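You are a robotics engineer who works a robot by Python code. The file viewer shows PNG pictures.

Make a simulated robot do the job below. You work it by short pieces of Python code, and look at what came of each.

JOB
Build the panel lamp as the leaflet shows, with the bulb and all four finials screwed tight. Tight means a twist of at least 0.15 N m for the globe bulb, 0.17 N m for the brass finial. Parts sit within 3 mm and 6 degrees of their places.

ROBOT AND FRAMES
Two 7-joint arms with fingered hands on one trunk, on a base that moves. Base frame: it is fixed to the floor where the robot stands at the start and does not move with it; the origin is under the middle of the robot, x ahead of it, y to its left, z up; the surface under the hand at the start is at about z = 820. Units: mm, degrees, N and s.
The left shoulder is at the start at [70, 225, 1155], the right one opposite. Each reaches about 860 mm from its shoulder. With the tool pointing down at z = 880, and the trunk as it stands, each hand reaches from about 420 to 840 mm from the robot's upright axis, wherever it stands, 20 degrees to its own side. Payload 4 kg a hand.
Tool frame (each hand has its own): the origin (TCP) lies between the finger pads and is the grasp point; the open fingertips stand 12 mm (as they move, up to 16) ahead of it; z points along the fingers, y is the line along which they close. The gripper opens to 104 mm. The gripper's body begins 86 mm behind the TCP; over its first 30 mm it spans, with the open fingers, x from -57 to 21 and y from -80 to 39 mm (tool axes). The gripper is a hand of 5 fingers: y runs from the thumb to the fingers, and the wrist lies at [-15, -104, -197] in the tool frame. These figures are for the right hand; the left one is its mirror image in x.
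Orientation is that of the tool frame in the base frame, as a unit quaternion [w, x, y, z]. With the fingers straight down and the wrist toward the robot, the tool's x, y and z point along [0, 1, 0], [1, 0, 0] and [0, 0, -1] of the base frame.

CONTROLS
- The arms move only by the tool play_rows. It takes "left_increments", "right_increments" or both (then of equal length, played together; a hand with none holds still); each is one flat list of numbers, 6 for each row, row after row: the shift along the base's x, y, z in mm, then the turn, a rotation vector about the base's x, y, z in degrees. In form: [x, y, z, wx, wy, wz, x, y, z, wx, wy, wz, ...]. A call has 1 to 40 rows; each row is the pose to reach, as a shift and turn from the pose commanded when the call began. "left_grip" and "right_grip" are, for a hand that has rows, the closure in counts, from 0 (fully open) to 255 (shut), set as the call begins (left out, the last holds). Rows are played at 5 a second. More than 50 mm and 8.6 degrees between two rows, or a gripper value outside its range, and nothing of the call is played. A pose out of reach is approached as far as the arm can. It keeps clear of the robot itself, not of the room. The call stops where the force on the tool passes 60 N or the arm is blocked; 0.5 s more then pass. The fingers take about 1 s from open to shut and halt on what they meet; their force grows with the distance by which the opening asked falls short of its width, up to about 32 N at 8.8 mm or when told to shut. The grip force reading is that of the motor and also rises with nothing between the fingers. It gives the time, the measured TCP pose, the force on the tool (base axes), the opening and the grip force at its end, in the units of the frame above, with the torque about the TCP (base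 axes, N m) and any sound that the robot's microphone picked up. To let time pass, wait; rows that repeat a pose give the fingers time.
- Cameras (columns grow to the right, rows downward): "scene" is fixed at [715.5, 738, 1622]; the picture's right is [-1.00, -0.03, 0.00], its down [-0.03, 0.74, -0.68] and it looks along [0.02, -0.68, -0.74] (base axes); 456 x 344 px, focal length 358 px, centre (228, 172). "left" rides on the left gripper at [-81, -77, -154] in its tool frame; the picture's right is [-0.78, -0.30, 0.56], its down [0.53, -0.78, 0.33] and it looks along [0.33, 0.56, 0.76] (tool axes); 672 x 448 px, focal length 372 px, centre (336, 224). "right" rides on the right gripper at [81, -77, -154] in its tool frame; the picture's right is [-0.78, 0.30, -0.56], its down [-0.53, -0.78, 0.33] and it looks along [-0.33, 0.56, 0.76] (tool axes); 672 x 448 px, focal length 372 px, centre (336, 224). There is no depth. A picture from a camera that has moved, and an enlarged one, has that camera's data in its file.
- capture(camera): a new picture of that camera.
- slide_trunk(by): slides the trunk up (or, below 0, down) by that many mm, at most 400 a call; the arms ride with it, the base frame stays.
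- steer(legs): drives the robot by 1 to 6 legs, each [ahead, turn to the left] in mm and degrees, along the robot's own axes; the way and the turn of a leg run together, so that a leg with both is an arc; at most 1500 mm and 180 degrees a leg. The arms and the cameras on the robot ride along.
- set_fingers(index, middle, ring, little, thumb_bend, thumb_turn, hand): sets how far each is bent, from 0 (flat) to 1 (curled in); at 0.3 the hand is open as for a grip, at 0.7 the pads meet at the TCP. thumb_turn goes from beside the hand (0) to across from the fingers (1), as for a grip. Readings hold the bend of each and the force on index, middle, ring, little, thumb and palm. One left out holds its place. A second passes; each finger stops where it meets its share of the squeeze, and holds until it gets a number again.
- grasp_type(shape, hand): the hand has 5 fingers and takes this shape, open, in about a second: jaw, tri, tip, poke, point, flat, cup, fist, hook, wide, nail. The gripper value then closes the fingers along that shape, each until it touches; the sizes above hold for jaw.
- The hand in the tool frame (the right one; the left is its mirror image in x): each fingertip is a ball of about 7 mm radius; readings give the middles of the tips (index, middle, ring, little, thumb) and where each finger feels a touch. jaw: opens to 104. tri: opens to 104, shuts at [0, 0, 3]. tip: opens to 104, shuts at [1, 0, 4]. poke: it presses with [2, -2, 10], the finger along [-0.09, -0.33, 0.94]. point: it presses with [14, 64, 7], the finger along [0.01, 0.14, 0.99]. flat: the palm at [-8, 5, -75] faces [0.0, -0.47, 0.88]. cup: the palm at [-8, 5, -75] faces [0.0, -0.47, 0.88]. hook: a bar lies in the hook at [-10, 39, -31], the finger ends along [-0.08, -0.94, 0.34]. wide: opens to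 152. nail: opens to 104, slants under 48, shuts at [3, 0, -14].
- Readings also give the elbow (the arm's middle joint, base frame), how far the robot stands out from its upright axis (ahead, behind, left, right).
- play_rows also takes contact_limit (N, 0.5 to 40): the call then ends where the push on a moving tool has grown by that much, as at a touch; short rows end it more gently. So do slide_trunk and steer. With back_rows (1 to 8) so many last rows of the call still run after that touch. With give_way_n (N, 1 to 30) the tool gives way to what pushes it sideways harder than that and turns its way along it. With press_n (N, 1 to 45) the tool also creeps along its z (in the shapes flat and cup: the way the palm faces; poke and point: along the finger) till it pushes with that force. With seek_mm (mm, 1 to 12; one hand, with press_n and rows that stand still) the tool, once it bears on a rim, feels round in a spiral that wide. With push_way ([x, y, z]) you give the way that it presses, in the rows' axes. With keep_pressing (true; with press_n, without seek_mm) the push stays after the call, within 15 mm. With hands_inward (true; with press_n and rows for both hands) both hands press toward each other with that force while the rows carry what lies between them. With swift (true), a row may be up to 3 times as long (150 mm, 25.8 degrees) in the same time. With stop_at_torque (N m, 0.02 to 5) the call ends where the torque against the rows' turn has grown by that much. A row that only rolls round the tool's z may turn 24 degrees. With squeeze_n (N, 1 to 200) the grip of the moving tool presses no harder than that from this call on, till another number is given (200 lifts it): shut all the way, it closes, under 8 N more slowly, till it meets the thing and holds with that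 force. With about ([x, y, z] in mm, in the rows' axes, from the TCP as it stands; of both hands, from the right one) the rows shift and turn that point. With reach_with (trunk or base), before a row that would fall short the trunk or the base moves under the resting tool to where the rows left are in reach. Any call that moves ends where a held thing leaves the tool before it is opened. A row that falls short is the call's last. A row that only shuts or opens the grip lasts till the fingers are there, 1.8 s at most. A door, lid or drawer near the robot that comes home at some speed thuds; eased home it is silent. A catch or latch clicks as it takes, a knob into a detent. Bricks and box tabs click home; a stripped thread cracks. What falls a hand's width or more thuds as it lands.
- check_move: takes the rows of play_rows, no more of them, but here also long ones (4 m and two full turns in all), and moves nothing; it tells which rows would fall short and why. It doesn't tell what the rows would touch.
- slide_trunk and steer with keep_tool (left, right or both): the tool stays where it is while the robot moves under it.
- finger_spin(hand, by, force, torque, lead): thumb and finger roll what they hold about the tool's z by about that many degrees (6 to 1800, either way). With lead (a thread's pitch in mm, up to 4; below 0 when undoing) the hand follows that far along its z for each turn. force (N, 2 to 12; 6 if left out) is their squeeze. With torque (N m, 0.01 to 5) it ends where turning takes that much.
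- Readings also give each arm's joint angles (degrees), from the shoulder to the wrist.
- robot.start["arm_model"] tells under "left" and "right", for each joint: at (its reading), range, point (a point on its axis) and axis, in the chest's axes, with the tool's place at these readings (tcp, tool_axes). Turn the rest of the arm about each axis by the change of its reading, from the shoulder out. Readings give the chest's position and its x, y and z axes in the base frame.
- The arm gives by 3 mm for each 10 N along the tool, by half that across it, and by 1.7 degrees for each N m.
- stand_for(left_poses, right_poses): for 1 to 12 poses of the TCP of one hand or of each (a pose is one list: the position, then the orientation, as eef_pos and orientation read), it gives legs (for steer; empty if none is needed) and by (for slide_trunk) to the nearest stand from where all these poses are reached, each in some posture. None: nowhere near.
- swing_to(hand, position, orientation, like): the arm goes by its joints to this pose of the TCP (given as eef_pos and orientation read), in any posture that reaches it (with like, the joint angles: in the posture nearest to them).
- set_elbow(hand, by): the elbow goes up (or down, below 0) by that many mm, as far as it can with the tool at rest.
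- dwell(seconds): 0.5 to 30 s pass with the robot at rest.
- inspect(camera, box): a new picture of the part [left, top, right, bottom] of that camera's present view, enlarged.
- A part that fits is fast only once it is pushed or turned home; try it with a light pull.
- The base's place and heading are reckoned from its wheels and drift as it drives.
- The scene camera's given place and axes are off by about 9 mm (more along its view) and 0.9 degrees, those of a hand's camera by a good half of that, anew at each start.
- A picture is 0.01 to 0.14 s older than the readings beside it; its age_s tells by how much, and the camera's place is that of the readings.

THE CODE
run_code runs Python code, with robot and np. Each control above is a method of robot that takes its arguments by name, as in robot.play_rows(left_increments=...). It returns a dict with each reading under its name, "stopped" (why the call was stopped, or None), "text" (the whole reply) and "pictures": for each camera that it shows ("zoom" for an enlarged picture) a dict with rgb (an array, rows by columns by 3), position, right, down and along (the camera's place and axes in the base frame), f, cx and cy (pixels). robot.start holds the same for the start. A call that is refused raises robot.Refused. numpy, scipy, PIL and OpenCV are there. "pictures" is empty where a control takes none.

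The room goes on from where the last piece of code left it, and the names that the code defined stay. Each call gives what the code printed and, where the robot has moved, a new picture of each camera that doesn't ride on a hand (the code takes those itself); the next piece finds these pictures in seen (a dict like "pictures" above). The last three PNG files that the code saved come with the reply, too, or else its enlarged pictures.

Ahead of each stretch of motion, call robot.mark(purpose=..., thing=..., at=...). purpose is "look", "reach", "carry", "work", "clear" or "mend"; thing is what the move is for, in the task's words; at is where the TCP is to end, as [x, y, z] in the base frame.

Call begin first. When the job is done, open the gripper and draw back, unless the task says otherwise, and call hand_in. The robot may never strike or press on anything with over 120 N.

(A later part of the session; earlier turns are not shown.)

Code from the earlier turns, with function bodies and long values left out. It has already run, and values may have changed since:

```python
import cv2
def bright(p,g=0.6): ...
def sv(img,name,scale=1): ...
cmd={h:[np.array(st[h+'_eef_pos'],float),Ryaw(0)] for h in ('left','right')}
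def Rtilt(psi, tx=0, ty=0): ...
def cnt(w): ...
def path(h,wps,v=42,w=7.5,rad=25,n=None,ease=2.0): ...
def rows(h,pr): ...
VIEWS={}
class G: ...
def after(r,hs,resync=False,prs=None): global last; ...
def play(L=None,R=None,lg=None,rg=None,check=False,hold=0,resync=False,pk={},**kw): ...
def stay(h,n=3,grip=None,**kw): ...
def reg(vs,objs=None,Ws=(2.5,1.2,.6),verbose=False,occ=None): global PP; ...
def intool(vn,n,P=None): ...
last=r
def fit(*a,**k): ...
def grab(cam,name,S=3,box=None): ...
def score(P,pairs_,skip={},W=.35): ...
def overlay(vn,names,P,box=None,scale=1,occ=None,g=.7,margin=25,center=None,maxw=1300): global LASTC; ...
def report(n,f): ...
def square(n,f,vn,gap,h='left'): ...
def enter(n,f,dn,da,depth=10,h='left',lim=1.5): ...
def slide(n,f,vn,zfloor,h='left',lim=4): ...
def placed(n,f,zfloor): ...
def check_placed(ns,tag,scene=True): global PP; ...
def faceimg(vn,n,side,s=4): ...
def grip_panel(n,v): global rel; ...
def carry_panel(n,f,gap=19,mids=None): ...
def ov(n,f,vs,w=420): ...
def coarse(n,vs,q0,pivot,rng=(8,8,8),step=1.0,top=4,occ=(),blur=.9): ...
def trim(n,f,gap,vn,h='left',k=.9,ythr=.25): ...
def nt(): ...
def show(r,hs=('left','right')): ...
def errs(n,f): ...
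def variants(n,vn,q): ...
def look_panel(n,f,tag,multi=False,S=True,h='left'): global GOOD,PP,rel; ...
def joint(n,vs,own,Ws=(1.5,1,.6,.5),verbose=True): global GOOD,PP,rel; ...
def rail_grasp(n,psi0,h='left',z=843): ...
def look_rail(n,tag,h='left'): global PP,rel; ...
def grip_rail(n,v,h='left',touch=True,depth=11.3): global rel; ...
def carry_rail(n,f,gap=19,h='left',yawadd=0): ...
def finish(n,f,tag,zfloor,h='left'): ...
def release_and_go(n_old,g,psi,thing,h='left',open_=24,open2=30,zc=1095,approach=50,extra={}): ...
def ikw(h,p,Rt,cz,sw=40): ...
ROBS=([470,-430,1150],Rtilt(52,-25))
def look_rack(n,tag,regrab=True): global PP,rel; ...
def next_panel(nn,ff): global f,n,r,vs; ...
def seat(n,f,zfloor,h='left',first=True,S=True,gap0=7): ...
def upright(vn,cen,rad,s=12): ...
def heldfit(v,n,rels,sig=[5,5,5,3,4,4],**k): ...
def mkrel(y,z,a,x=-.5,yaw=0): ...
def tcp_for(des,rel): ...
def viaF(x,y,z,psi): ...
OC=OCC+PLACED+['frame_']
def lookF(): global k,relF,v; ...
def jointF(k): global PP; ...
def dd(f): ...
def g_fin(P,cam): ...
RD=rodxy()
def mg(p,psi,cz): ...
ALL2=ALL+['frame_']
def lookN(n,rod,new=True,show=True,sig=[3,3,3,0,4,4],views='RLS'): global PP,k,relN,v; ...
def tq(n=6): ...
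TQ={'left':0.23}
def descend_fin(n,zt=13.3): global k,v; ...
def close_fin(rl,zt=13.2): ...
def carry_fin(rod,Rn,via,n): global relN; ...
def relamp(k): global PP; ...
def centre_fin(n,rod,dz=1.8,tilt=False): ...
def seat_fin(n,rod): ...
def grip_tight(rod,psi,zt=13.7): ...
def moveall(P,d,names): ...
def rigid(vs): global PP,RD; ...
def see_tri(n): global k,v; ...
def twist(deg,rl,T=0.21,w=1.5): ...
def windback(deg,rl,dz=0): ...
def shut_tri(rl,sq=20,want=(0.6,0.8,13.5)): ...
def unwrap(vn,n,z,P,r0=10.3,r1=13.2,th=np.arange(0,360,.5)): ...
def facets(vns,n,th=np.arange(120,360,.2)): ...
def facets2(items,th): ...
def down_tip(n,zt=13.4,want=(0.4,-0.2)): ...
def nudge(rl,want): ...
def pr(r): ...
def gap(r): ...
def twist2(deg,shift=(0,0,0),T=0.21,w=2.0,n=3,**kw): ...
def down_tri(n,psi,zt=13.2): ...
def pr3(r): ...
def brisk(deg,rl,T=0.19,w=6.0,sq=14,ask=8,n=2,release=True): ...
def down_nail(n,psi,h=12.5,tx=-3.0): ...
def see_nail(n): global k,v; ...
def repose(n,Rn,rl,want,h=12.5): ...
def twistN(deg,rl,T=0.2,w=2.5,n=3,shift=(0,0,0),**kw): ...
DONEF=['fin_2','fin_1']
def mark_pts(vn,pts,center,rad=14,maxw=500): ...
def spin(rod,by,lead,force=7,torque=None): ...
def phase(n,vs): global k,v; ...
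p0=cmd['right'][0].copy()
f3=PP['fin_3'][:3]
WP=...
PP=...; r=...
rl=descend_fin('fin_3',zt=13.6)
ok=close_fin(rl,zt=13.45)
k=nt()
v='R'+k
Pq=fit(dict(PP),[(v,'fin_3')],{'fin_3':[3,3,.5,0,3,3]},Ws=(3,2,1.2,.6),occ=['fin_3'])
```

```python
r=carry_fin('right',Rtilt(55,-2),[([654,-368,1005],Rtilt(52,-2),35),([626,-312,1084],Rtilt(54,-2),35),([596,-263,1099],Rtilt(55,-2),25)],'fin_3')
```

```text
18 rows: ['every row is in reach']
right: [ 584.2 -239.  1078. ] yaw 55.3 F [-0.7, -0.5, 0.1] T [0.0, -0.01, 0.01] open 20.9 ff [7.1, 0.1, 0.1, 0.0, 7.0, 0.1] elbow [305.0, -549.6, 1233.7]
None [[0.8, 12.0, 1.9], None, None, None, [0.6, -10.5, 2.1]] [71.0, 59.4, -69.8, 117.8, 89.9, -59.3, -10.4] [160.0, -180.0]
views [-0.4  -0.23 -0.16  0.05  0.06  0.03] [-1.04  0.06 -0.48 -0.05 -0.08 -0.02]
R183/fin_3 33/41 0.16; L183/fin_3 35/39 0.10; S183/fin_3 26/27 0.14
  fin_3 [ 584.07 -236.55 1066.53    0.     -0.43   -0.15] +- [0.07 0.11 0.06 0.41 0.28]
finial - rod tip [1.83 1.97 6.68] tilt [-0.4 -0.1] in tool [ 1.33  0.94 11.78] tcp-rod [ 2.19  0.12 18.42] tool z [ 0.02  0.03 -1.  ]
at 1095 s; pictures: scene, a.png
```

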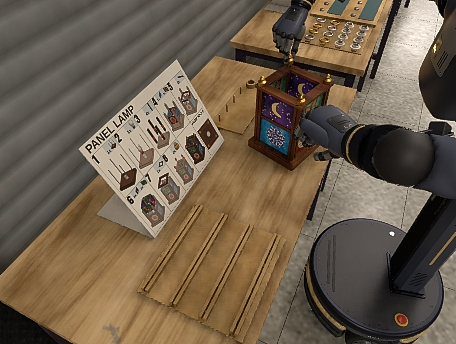

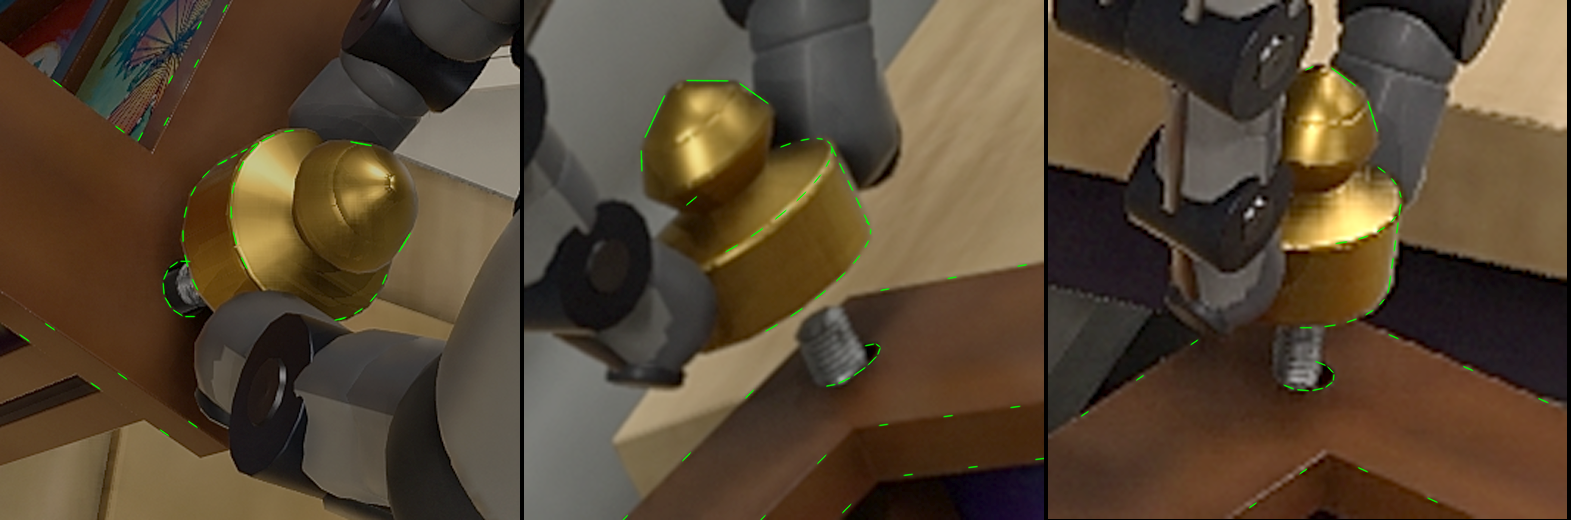

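```python
robot.mark(purpose='carry',thing='brass finial',at=[582.4,-241.0,1068.0])
centre_fin('fin_3','right',dz=2.2)
```

```text
right: [ 582.8 -240.8 1073.9] yaw 55.3 F [0.3, 0.8, -1.1] T [0.04, -0.03, 0.0] open 19.0 ff [7.0, 0.0, 0.0, 0.0, 6.7, 0.0] elbow [302.0, -550.9, 1233.0]
views [-0.38  0.14  1.05  0.    0.   -0.02] [-0.9  -0.2  -0.45 -0.09 -0.08 -0.02]
R184/fin_3 32/41 0.14; L184/fin_3 33/39 0.12; S184/fin_3 25/27 0.16
  fin_3 [ 583.19 -238.54 1061.3     0.      0.16   -1.34] +- [0.08 0.12 0.06 0.43 0.31]
finial - rod tip [ 0.95 -0.01  1.44] tilt [ 0.2 -1.3] in tool [ 0.91  0.81 12.28] tcp-rod [ 1.03 -1.53 13.69] tool z [ 0.02  0.03 -1.  ]
at 1097 s; pictures: scene, a.png
```

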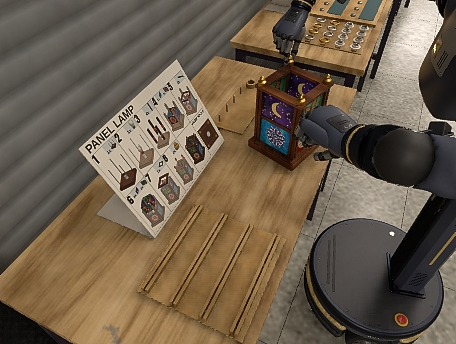

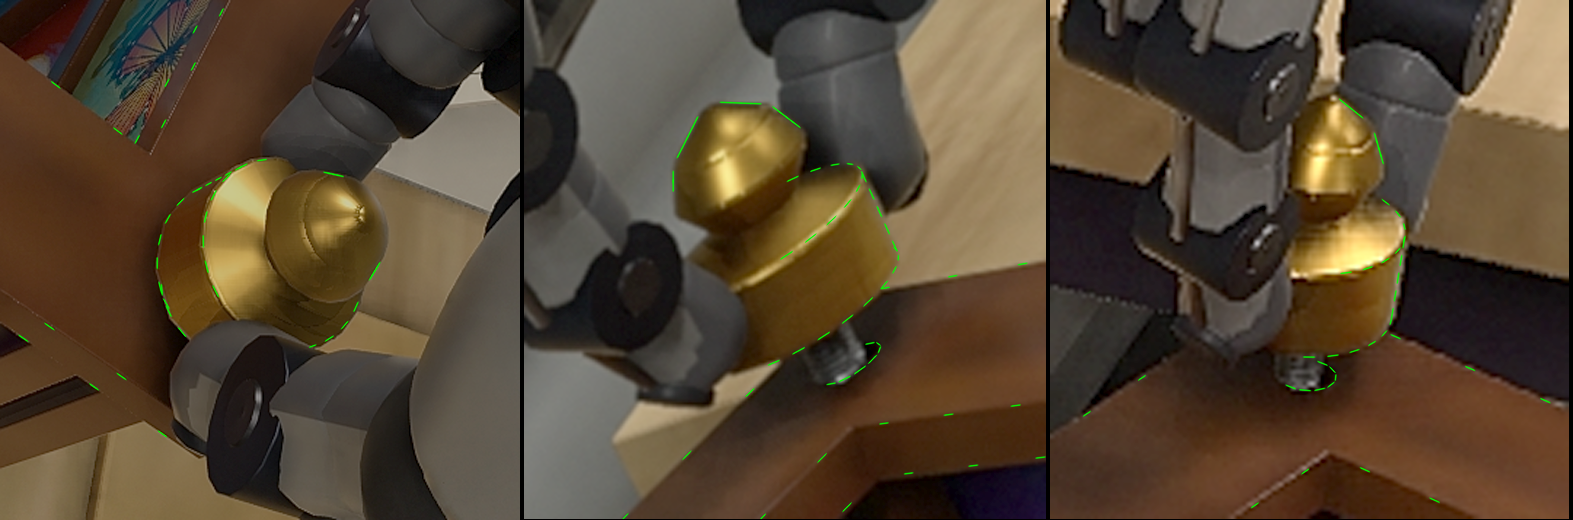

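```python
seat_fin('fin_3','right')
```

```text
right: [ 581.2 -239.2 1068.5] yaw 55.3 F [1.0, 1.4, -1.1] T [0.01, 0.01, 0.0] open 18.7 ff [7.5, 0.0, 0.1, 0.0, 6.6, 0.0] elbow [303.3, -550.9, 1230.7]
   t 1098.3 STOP stopped in row 7 (right hand): the force on the tool changed by as much as was asked; the  
[-0.95  0.01 -5.05]
views [-0.25 -0.65 -1.44 -0.01  0.06  0.02] [-1.11 -0.18 -0.4  -0.08 -0.07 -0.01]
R185/fin_3 31/39 0.10; L185/fin_3 31/36 0.16; S185/fin_3 23/27 0.11
  fin_3 [ 581.82 -237.78 1056.24    0.      0.98    0.83] +- [0.08 0.1  0.05 0.36 0.3 ]
finial - rod tip [-0.43  0.74 -3.61] tilt [1.  0.8] in tool [ 1.07  0.83 12.2 ] tcp-rod [-0.22 -0.89  8.55] tool z [ 0.02  0.03 -1.  ]
[[-0.7, 12.2, 2.2], None, None, None, [-0.1, -11.1, 2.3]] [1.5, 15.8, 3.8] [-0.2, -16.1, 2.4]
at 1098 s; pictures: scene, a.png
```

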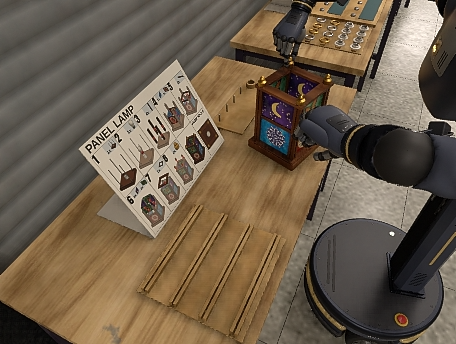

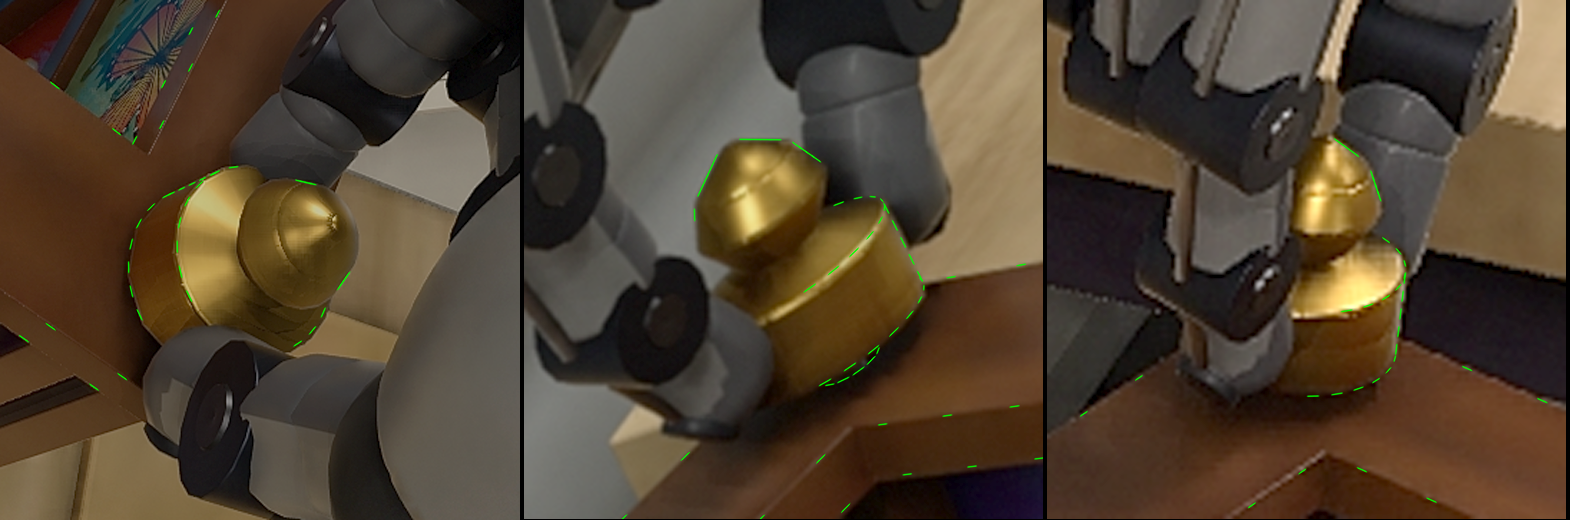

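```python
r=spin('right',1340,0.95,force=7)
lookN('fin_3','right')
```

```text
right: [ 581.6 -239.1 1065.8] yaw 55.1 F [0.0, -0.4, 0.1] T [0.01, 0.01, 0.0] open 24.0 ff [0.0, 0.0, 0.0, 0.0, 0.0, 0.0] elbow [300.7, -550.1, 1228.9]
   t 1157.6 STOP  {'fingers rolled': 1340.0, 'strokes': 30}
['t: 1157.6', 'fingers rolled: 1340.0', 'strokes: 30'] [7.3, 19.7, 3.4] [-7.7, -19.2, 3.0]
views [-2.09 -2.98  0.15 -0.49  0.29  0.6 ] [-0.61  1.21  0.75  0.12 -0.07  0.  ]
R186/fin_3 30/39 0.27; L186/fin_3 23/27 0.19; S186/fin_3 17/19 0.53
  fin_3 [ 582.97 -238.19 1051.87    0.     -0.27    0.25] +- [0.11 0.12 0.08 0.52 0.41]
finial - rod tip [ 0.72  0.33 -7.98] tilt [-0.3  0.3] in tool [-2.16  1.23 13.91] tcp-rod [-2.07  0.22  5.86] tool z [ 0.02  0.03 -1.  ]
at 1158 s; pictures: scene, a.png
```

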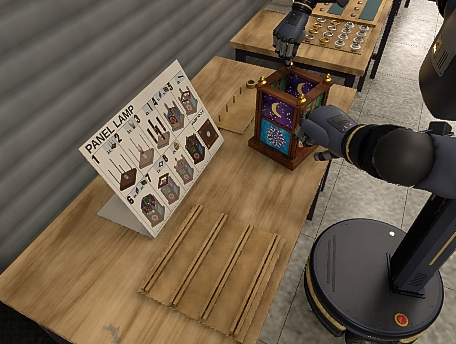

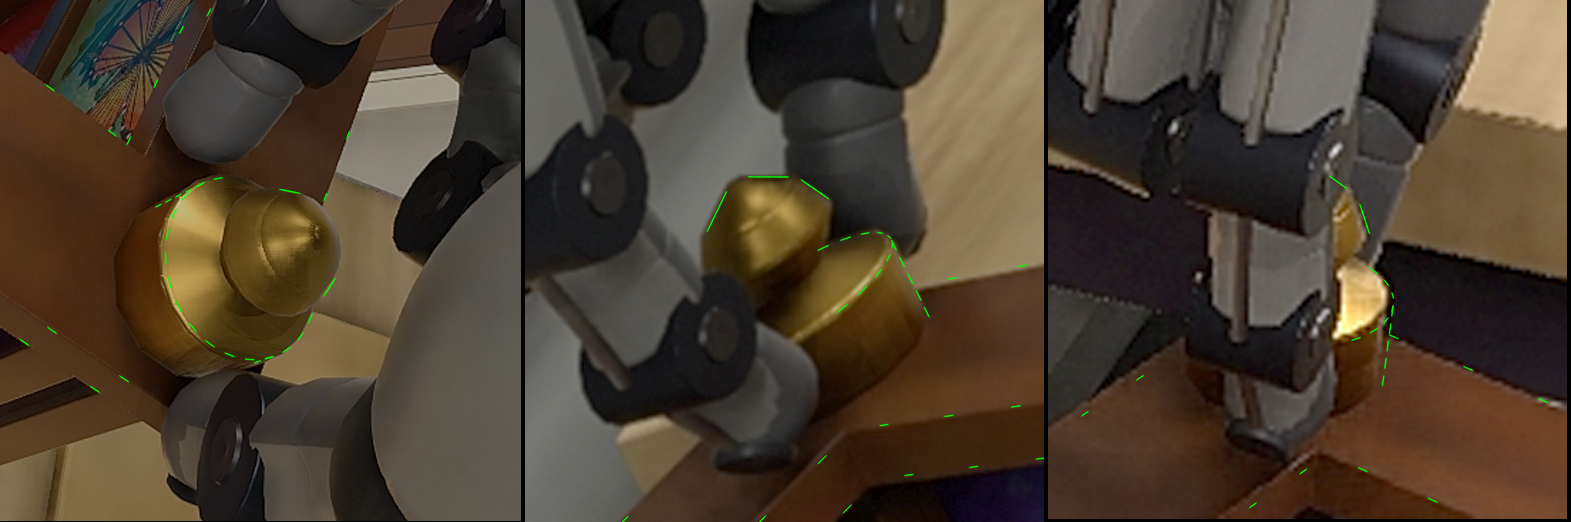

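```python
PP['fin_3']=np.array([*RD['right'][:2],1052.35,0,0,0.]); DONEF.append('fin_3'); print(DONEF)
rigid('S'+k)
reg([v],ALL2+DONEF,occ=OC+DONEF,Ws=(4,2.5,1.2,.6)); print(PP['v_'+v].round(2))
sv(facets2([(v,'fin_3',PP)],np.arange(60,300,.2)),'b.png')
sv(overlay(v,['fin_3','frame_'],PP,center=(PP['fin_3'][:3]+[0,0,10],36),maxw=700,occ=OC+DONEF,g=.55),'a.png')
print(intool(v,'fin_3')[0])
```

```text
['fin_2', 'fin_1', 'fin_4', 'fin_3']
frame_ [ 0.14 -0.6   0.94]; lamp_ [-0.14 -0.63  0.82]; post_1 [-0.11 -0.23  0.  ]; post_2 [-1.65  0.51  0.  ]; post_3 [ 0.26 -0.65  0.  ]; post_4 [-1.72  0.25  0.  ]; fin_2 [-1.31 -0.53  0.  ]; fin_1 [ 0.46 -1.9   0.  ]; fin_4 [-0.1   1.43  0.  ]; fin_3 [ 1.64 -0.37  0.  ]; 
-> [-0.12 -0.54  0.8 ]
frame_ [ 0.26 -0.05  0.14]; lamp_ [-0.   -0.21  0.1 ]; post_1 [ 0.25 -0.78  0.  ]; post_2 [-0.25  0.78  0.  ]; post_3 [-0.11 -0.47  0.  ]; post_4 [ 0.99 -0.15  0.  ]; fin_2 [0.08 0.13 0.  ]; fin_1 [ 0.45 -0.1   0.  ]; fin_4 [0.13 0.67 0.  ]; fin_3 [0.46 0.14 0.  ]; 
-> [ 0.18 -0.05  0.17]
S186/frame_ 125/132 0.13
  frame_ [ 573.32 -147.4  1044.94   50.82   -0.01    0.05] +- [0.1 0.1 0.1]
[ 573.81 -147.45  850.93   51.13    0.01    0.06] {'far': array([ 665.51, -137.65, 1059.78]), 'left': array([ 564.2 ,  -55.98, 1059.89]), 'near': array([ 482.53, -157.29, 1059.96]), 'right': array([ 583.84, -238.96, 1059.85])}
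[ 0.07 -0.56  0.41  0.04 -0.04  0.  ]
[-1.76  0.78 13.55]
at 1158 s; pictures: b.png, a.png
```

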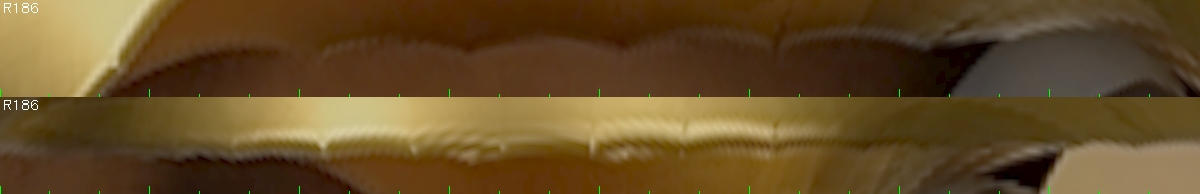

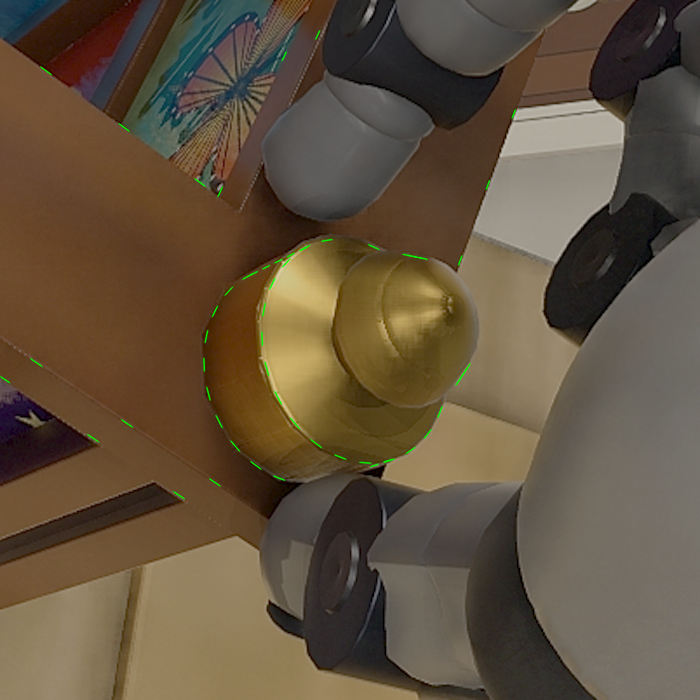

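```python
Pq=dict(PP); Pq['fin_4']=np.array([665.55,-138.71,1052.35,0,0,0])
sv(facets2([(x,'fin_4',Pq) for x in ['R174','R175','R176','R177']],np.arange(60,300,.2)),'b.png')
```

```text
at 1158 s; pictures: b.png
```

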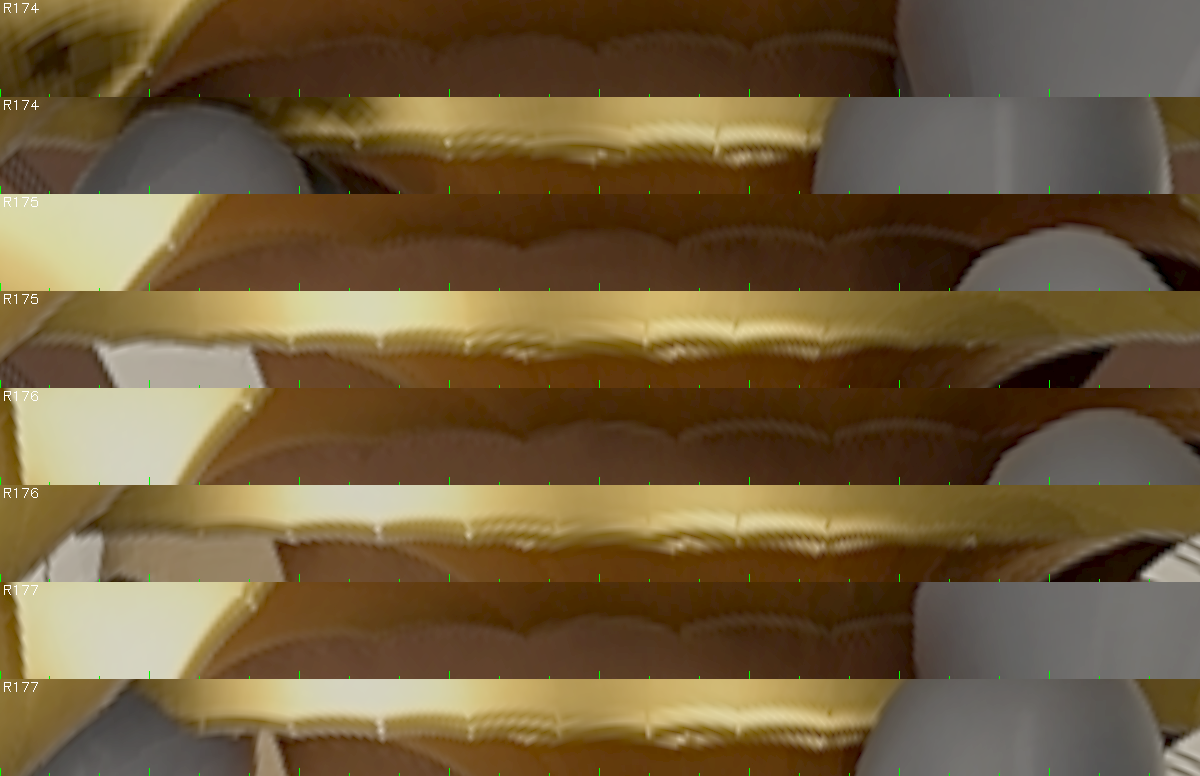

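```python
p0=cmd['right'][0].copy()
robot.mark(purpose='clear',thing='brass finial',at=[585.0,-240.5,1100.0])
r=play(R=[(p0+[0,0,16],None,6),([585,-240.5,1100],Rtilt(52,0),12)],rg=cnt(33))
r=robot.grasp_type(shape='nail',hand='right'); after(r,['right'])
rl=see_nail('fin_3')
sv(facets2([(v,'fin_3',PP)],np.arange(60,300,.2)),'b.png')
pp=cmd['right'][0]+cmd['right'][1]@(rl-np.array([3.2,-0.3,-15.3]))
play(R=[(pp,Rtilt(52,0),20),(pp,Rtilt(20,0),20),(pp,Rtilt(-15,0),20)],check=True)
```

```text
right: [ 586.1 -242.2 1100.2] yaw 52.2 F [-1.2, -0.5, -0.1] T [-0.01, 0.01, -0.01] open 31.6 ff [0.0, 0.0, 0.1, 0.0, 0.0, 0.0] elbow [311.7, -545.8, 1241.3]
right: [ 586.  -242.1 1100.4] yaw 52.2 F [0.2, -0.4, 1.0] T [0.03, 0.02, 0.03] open 94.3 ff [0.0, 0.0, 0.0, 0.1, 0.0, 0.1] elbow [311.7, -545.8, 1241.3]
axis at 12.5 mm in tool [ 2.64  0.43 35.24] tips [[-0.5, 53.0, 3.9], [-0.6, -58.8, 2.3]] tip heights [np.float64(44.0), np.float64(45.2)] None None
14 rows: ['every row is in reach']
at 1167 s; pictures: scene, a.png, b.png
```

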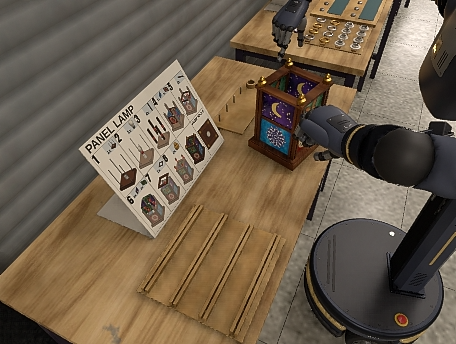

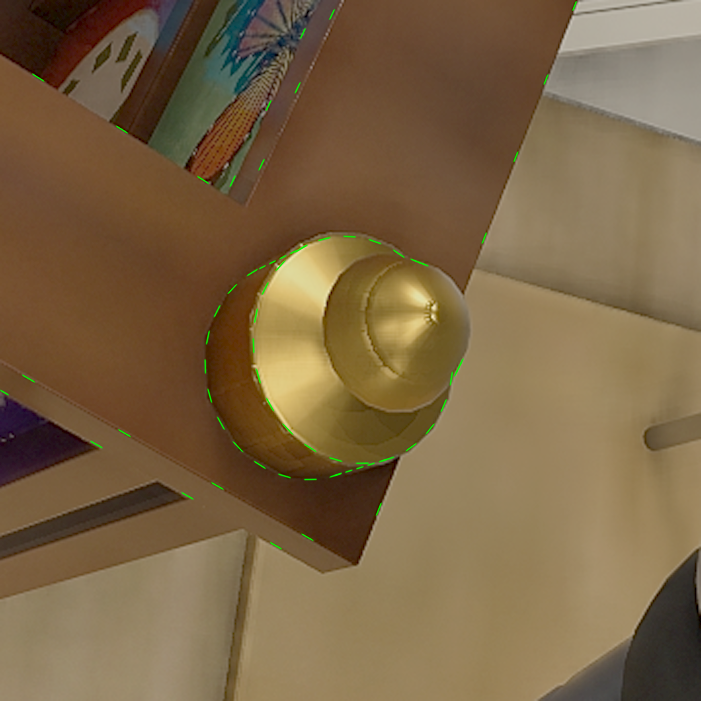

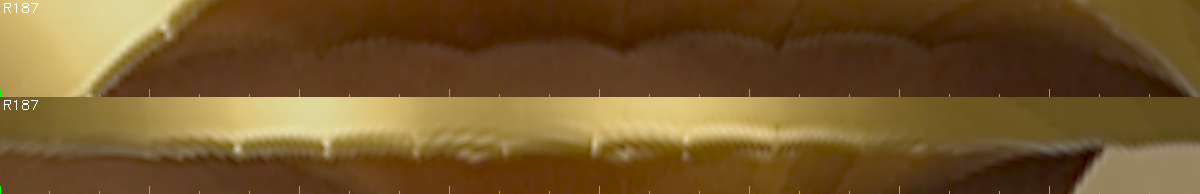

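```python
robot.mark(purpose='reach',thing='brass finial',at=[586.5,-241.0,1049.5])
want=np.array([3.3,-0.3,-15.3])
d=cmd['right'][1]@(rl-want)
p0=cmd['right'][0].copy(); tg=p0+d
r=play(R=[(tg+[0,0,22],None,5),(tg,None,4)],rg=cnt(31),hold=2,contact_limit=2.5,pk=dict(ease=1.5))
rl=see_nail('fin_3')
```

```text
right: [ 586.8 -242.7 1049.1] yaw 52.2 F [-0.1, 0.1, 0.6] T [0.0, 0.0, 0.02] open 31.5 ff [0.0, 0.1, 0.1, 0.0, 0.0, 0.0] elbow [307.6, -549.7, 1220.6]
axis at 12.5 mm in tool [  3.49   0.21 -15.73] tips [[2.4, 23.1, -14.0], [2.1, -23.0, -15.1]] tip heights [np.float64(10.9), np.float64(11.8)] None None
at 1170 s; pictures: scene, a.png
```

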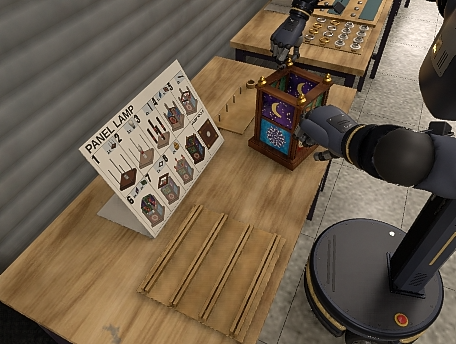

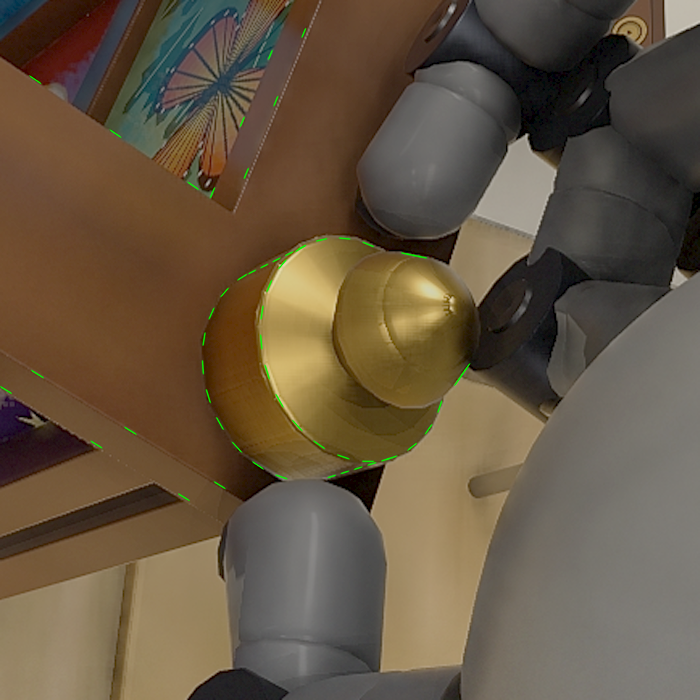

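```python
robot.mark(purpose='work',thing='brass finial',at=[586.8,-242.7,1049.1])
r=stay('right',1,grip=cnt(8),squeeze_n=7); pr(r)
T=r.get('right_touch')
if T and T[0] and T[4] and abs(T[0][0]-3.2)<3.5 and abs(T[4][0]-3.2)<3.5:
    r=stay('right',2,grip=cnt(8),squeeze_n=27); pr(r)
v0=v; rl=phase('fin_3',[v0])
```

```text
right: [ 587.  -242.6 1051. ] yaw 52.2 F [1.3, 0.1, 0.2] T [-0.01, 0.02, 0.0] open 18.6 ff [6.8, 0.1, 0.0, 0.0, 6.5, 0.1] elbow [307.6, -549.7, 1220.6]
  tips [[2.5, 15.6, -14.1], [1.5, -18.0, -14.9]] touch [[2.8, 10.9, -13.9], [2.9, -11.9, -13.6]] mean F [0.57, -0.03, -0.15] grip 7.2
right: [ 587.8 -243.4 1050.3] yaw 52.2 F [3.0, -1.4, 2.2] T [0.03, 0.04, -0.06] open 16.8 ff [24.4, 0.0, 0.1, 0.0, 23.6, 0.0] elbow [307.6, -549.7, 1220.6]
  tips [[3.7, 16.7, -13.4], [3.2, -16.8, -16.6]] touch [[3.0, 11.0, -9.0], [5.4, -12.4, -12.4]] mean F [1.75, -0.75, 1.42] grip 27.1
axis at 12.5 mm in tool [  4.96   0.04 -14.78] tips [[3.7, 16.7, -13.4], [3.2, -16.8, -16.6]] tip heights [np.float64(11.2), np.float64(14.2)] None [[3.0, 11.0, -9.0], None, None, None, [5.4, -12.4, -12.4]]
at 1172 s; pictures: scene, a.png, b.png
```

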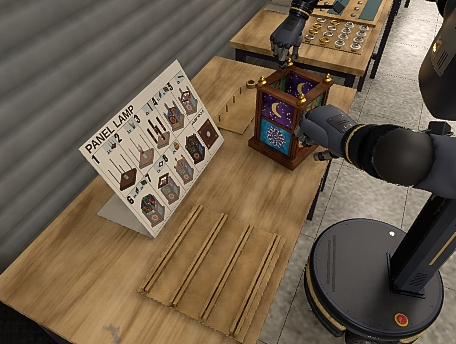

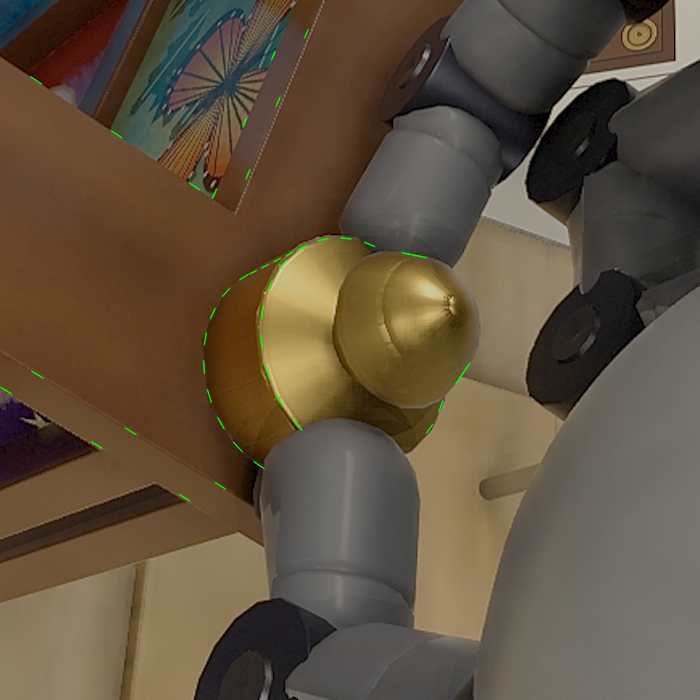

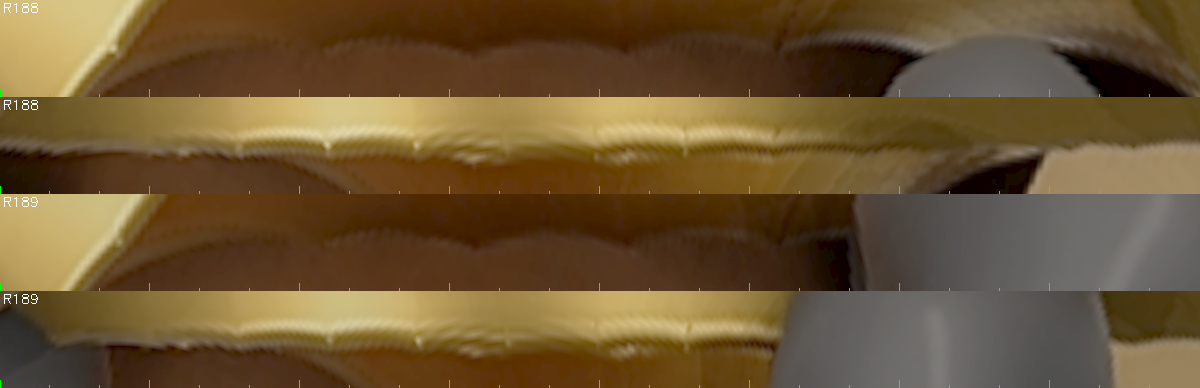

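```python
rl2=np.array([4.4,0.0,-15.0])
r,TT=twistN(26,rl2,T=0.30,w=1.5,n=2,shift=(-0.3,0,0),contact_limit=5)
v0=v; rl=phase('fin_3',[v0])
```

```text
right: [ 585.2 -243.9 1050.6] yaw 26.9 F [1.0, -1.7, 2.3] T [0.02, 0.05, 0.22] open 16.1 ff [25.4, 0.0, 0.1, 0.0, 26.7, 0.0] elbow [304.8, -545.2, 1222.9]
None
  tips [[2.9, 15.7, -13.0], [1.9, -16.4, -14.3]] touch [[3.0, 10.9, -9.5], [5.4, -12.1, -9.9]] mean F None grip 26.9
right: [ 585.2 -243.9 1050.6] yaw 26.9 F [2.7, -1.5, 3.1] T [-0.01, 0.03, 0.25] open 16.1 ff [25.4, 0.0, 0.0, 0.0, 26.7, 0.0] elbow [309.5, -548.1, 1221.7]
  tips [[2.9, 15.7, -13.0], [1.9, -16.4, -14.3]] touch [[2.6, 10.9, -8.7], [5.1, -11.9, -10.3]] mean F [2.02, -2.3, 3.03] grip 26.8
right: [ 585.2 -243.9 1050.6] yaw 26.9 F [2.0, -2.8, 3.2] T [-0.01, 0.07, 0.24] open 16.1 ff [25.4, 0.0, 0.1, 0.1, 26.8, 0.1] elbow [309.5, -548.1, 1221.7]
  tips [[2.9, 15.7, -13.0], [1.9, -16.4, -14.3]] touch [[2.7, 10.3, -9.4], [5.5, -11.8, -10.2]] mean F [2.02, -2.06, 3.22] grip 27.3
twist [np.float64(0.22), np.float64(0.258), np.float64(0.242)] 0.24
axis at 12.5 mm in tool [  4.65  -0.03 -14.15] tips [[2.9, 15.7, -13.0], [1.9, -16.4, -14.3]] tip heights [np.float64(11.4), np.float64(12.6)] None [[2.7, 10.3, -9.4], None, None, None, [5.5, -11.8, -10.2]]
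at 1178 s; pictures: scene, a.png, b.png
```

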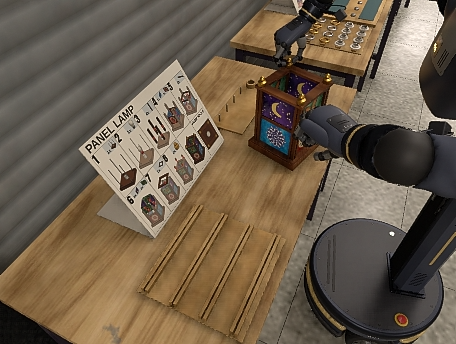

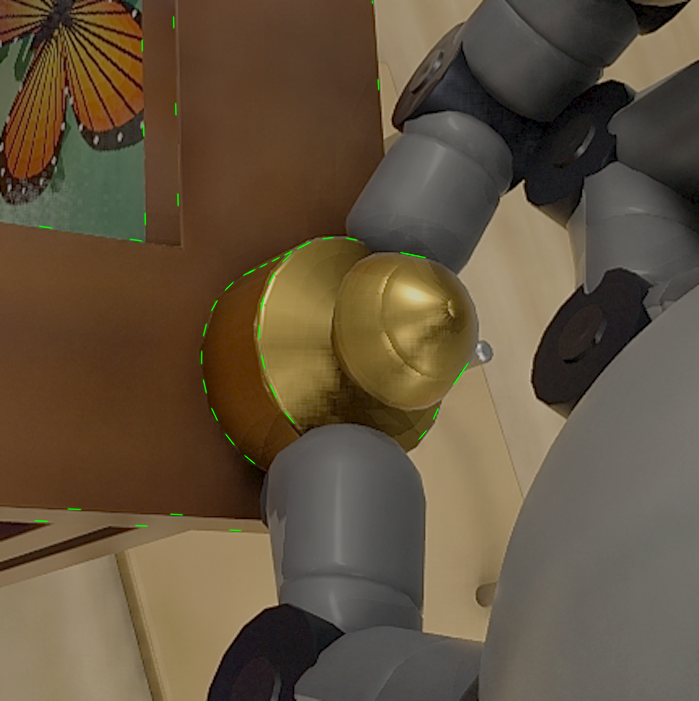

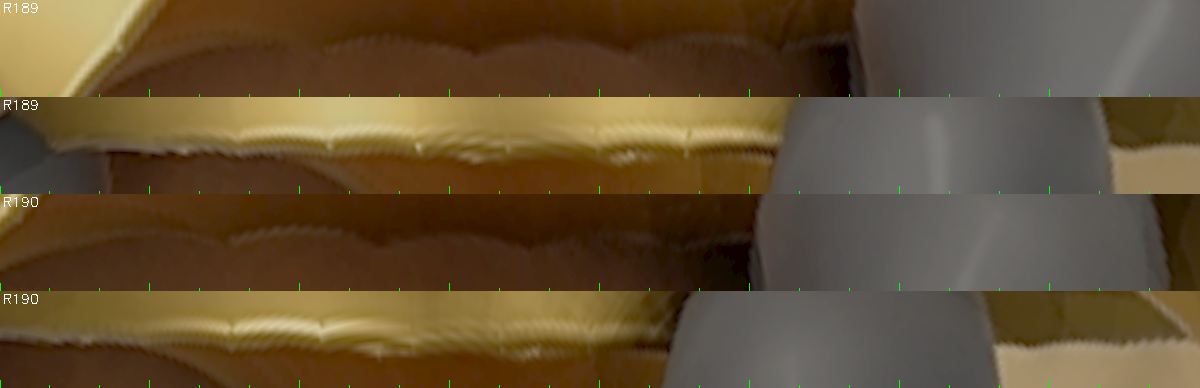

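```python
x=tq(3)
TQ['right']=0.24
p0=cmd['right'][0].copy()
WP=[(p0+[0,0,22],None,8),([p0[0],p0[1],1110],None,18),([545,-310,1150],Rtilt(38,-10),35),(ROBS[0],ROBS[1],35)]
print(play(R=WP,check=True))
if np.mean([x['right_wrist_torque'][2]])>0.15:
    robot.mark(purpose='clear',thing='brass finial',at=[float(c) for c in ROBS[0]])
    r=stay('right',1,grip=cnt(33)); pr(r)
    assert not r.get('right_touch') or not (r['right_touch'][0] or r['right_touch'][4])
    v0=v; rl=phase('fin_3',[v0])
```

```text
torque [0.04 0.05 0.22] +- [0.01 0.01 0.02] force [ 1.73 -2.24  3.2 ]
14 rows: ['every row is in reach']
True
right: [ 585.3 -243.9 1050.4] yaw 26.9 F [0.2, 0.1, 0.2] T [0.01, -0.01, 0.02] open 33.7 ff [0.0, 0.0, 0.0, 0.0, 0.0, 0.0] elbow [303.8, -546.4, 1219.1]
  tips [[2.3, 23.8, -14.5], [2.2, -23.9, -14.5]] touch None mean F [0.23, -0.24, 0.34] grip 0.1
axis at 12.5 mm in tool [  4.59  -0.39 -14.32] tips [[2.3, 23.8, -14.5], [2.2, -23.9, -14.5]] tip heights [np.float64(12.8), np.float64(12.6)] None None
at 1182 s; pictures: scene, a.png, b.png
```

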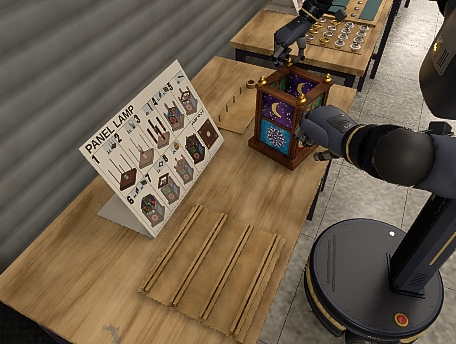

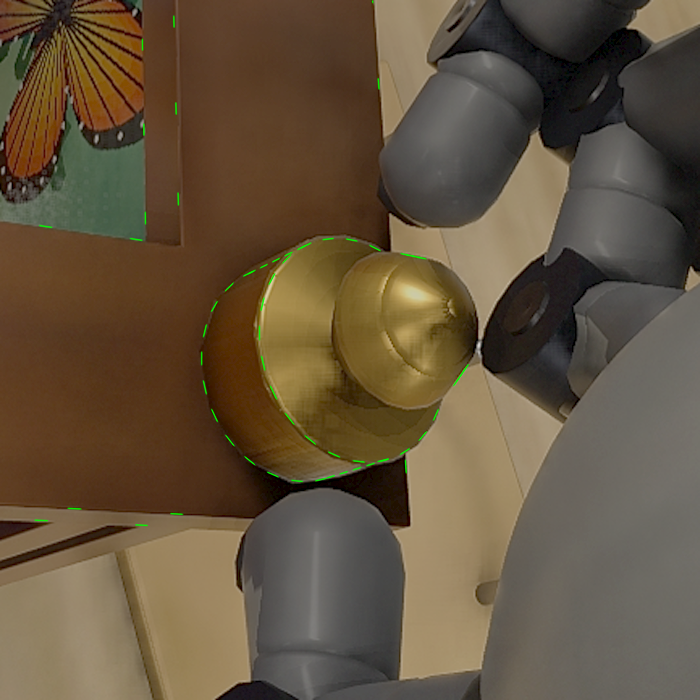

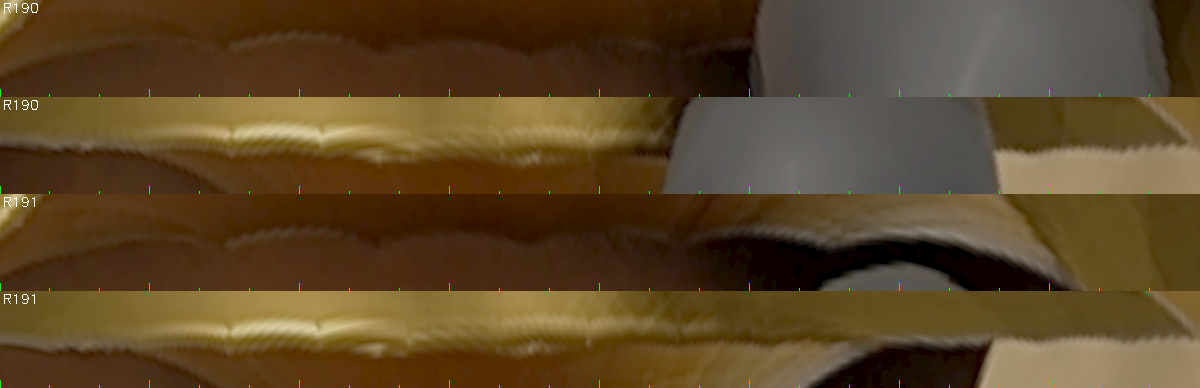

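```python
p0=cmd['right'][0].copy()
robot.mark(purpose='clear',thing='brass finial',at=[float(c) for c in ROBS[0]])
r=play(R=[(p0+[0,0,22],None,8),([p0[0],p0[1],1108],None,18)])
WP=[([560,-285,1142],Rtilt(35,-8),30),(ROBS[0],ROBS[1],35)]
pr_=path('right',WP); rw=rows('right',pr_)
r=robot.play_rows(right_increments=rw,left_increments=[0.]*len(rw),right_grip=0,left_grip=0,squeeze_n=200)
cmd['right']=[pr_[0][-1].copy(),pr_[1][-1].copy()]; after(r,['right','left'])
k=nt(); v='R'+k
grab('right',v); grab('left','L'+k,S=4,box=[336,0,672,300]); grab('scene','S'+k,S=6,box=[228,30,372,180])
rigid('S'+k)
sv(bright(VIEWS['S'+k],.8),'a.png'); sv(bright(VIEWS['L'+k],.7),'b.png'); sv(cv2.resize(bright(VIEWS[v],.7),None,fx=.66,fy=.66,interpolation=cv2.INTER_AREA),'c.png')
```

```text
right: [ 584.9 -243.6 1108. ] yaw 26.4 F [0.1, -0.5, 1.0] T [-0.01, 0.01, 0.01] open 33.8 ff [0.0, 0.0, 0.0, 0.1, 0.0, 0.1] elbow [312.3, -544.7, 1240.0]
right: [ 469.5 -431.8 1148.4] yaw 52.4 F [-0.2, -0.4, 1.3] T [-0.01, 0.01, 0.01] open 104.1 ff [0.0, 0.1, 0.1, 0.0, 0.1, 0.0] elbow [64.5, -555.2, 1317.8]
left: [ 584.   240.1 1172.6] yaw -62.0 F [-0.2, 0.1, -0.5] T [0.0, -0.01, -0.01] open 94.8 ff [0.0, 0.1, 0.0, 0.0, 0.0, 0.0] elbow [223.9, 520.6, 1337.1]
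frame_ [ 0.02  0.   -0.05]; lamp_ [-0.13 -0.16 -0.05]; post_1 [ 0.13 -0.88  0.  ]; post_2 [-0.2  0.6  0. ]; post_3 [-0.36 -0.31  0.  ]; post_4 [ 0.53 -0.12  0.  ]; fin_2 [0.18 0.27 0.  ]; fin_1 [0.2  0.24 0.  ]; fin_4 [-0.   0.5  0. ]; fin_3 [0.3  0.56 0.  ]; 
-> [0.   0.04 0.01]
frame_ [ 0.01 -0.03 -0.06]; lamp_ [-0.13 -0.2  -0.06]; post_1 [ 0.13 -0.89  0.  ]; post_2 [-0.18  0.58  0.  ]; post_3 [-0.36 -0.31  0.  ]; post_4 [ 0.53 -0.11  0.  ]; fin_2 [0.2  0.23 0.  ]; fin_1 [0.2  0.21 0.  ]; fin_4 [-0.02  0.44  0.  ]; fin_3 [0.27 0.5  0.  ]; 
-> [ 0.   -0.01  0.  ]
S192/frame_ 116/120 0.11
  frame_ [ 573.34 -147.4  1044.94   50.77   -0.01    0.05] +- [0.1  0.1  0.11]
[ 573.82 -147.42  850.93   51.14    0.01    0.06] {'far': array([ 665.51, -137.61, 1059.78]), 'left': array([ 564.19,  -55.96, 1059.89]), 'near': array([ 482.54, -157.28, 1059.96]), 'right': array([ 583.86, -238.93, 1059.85])}
at 1194 s; pictures: scene, a.png, b.png, c.png
```

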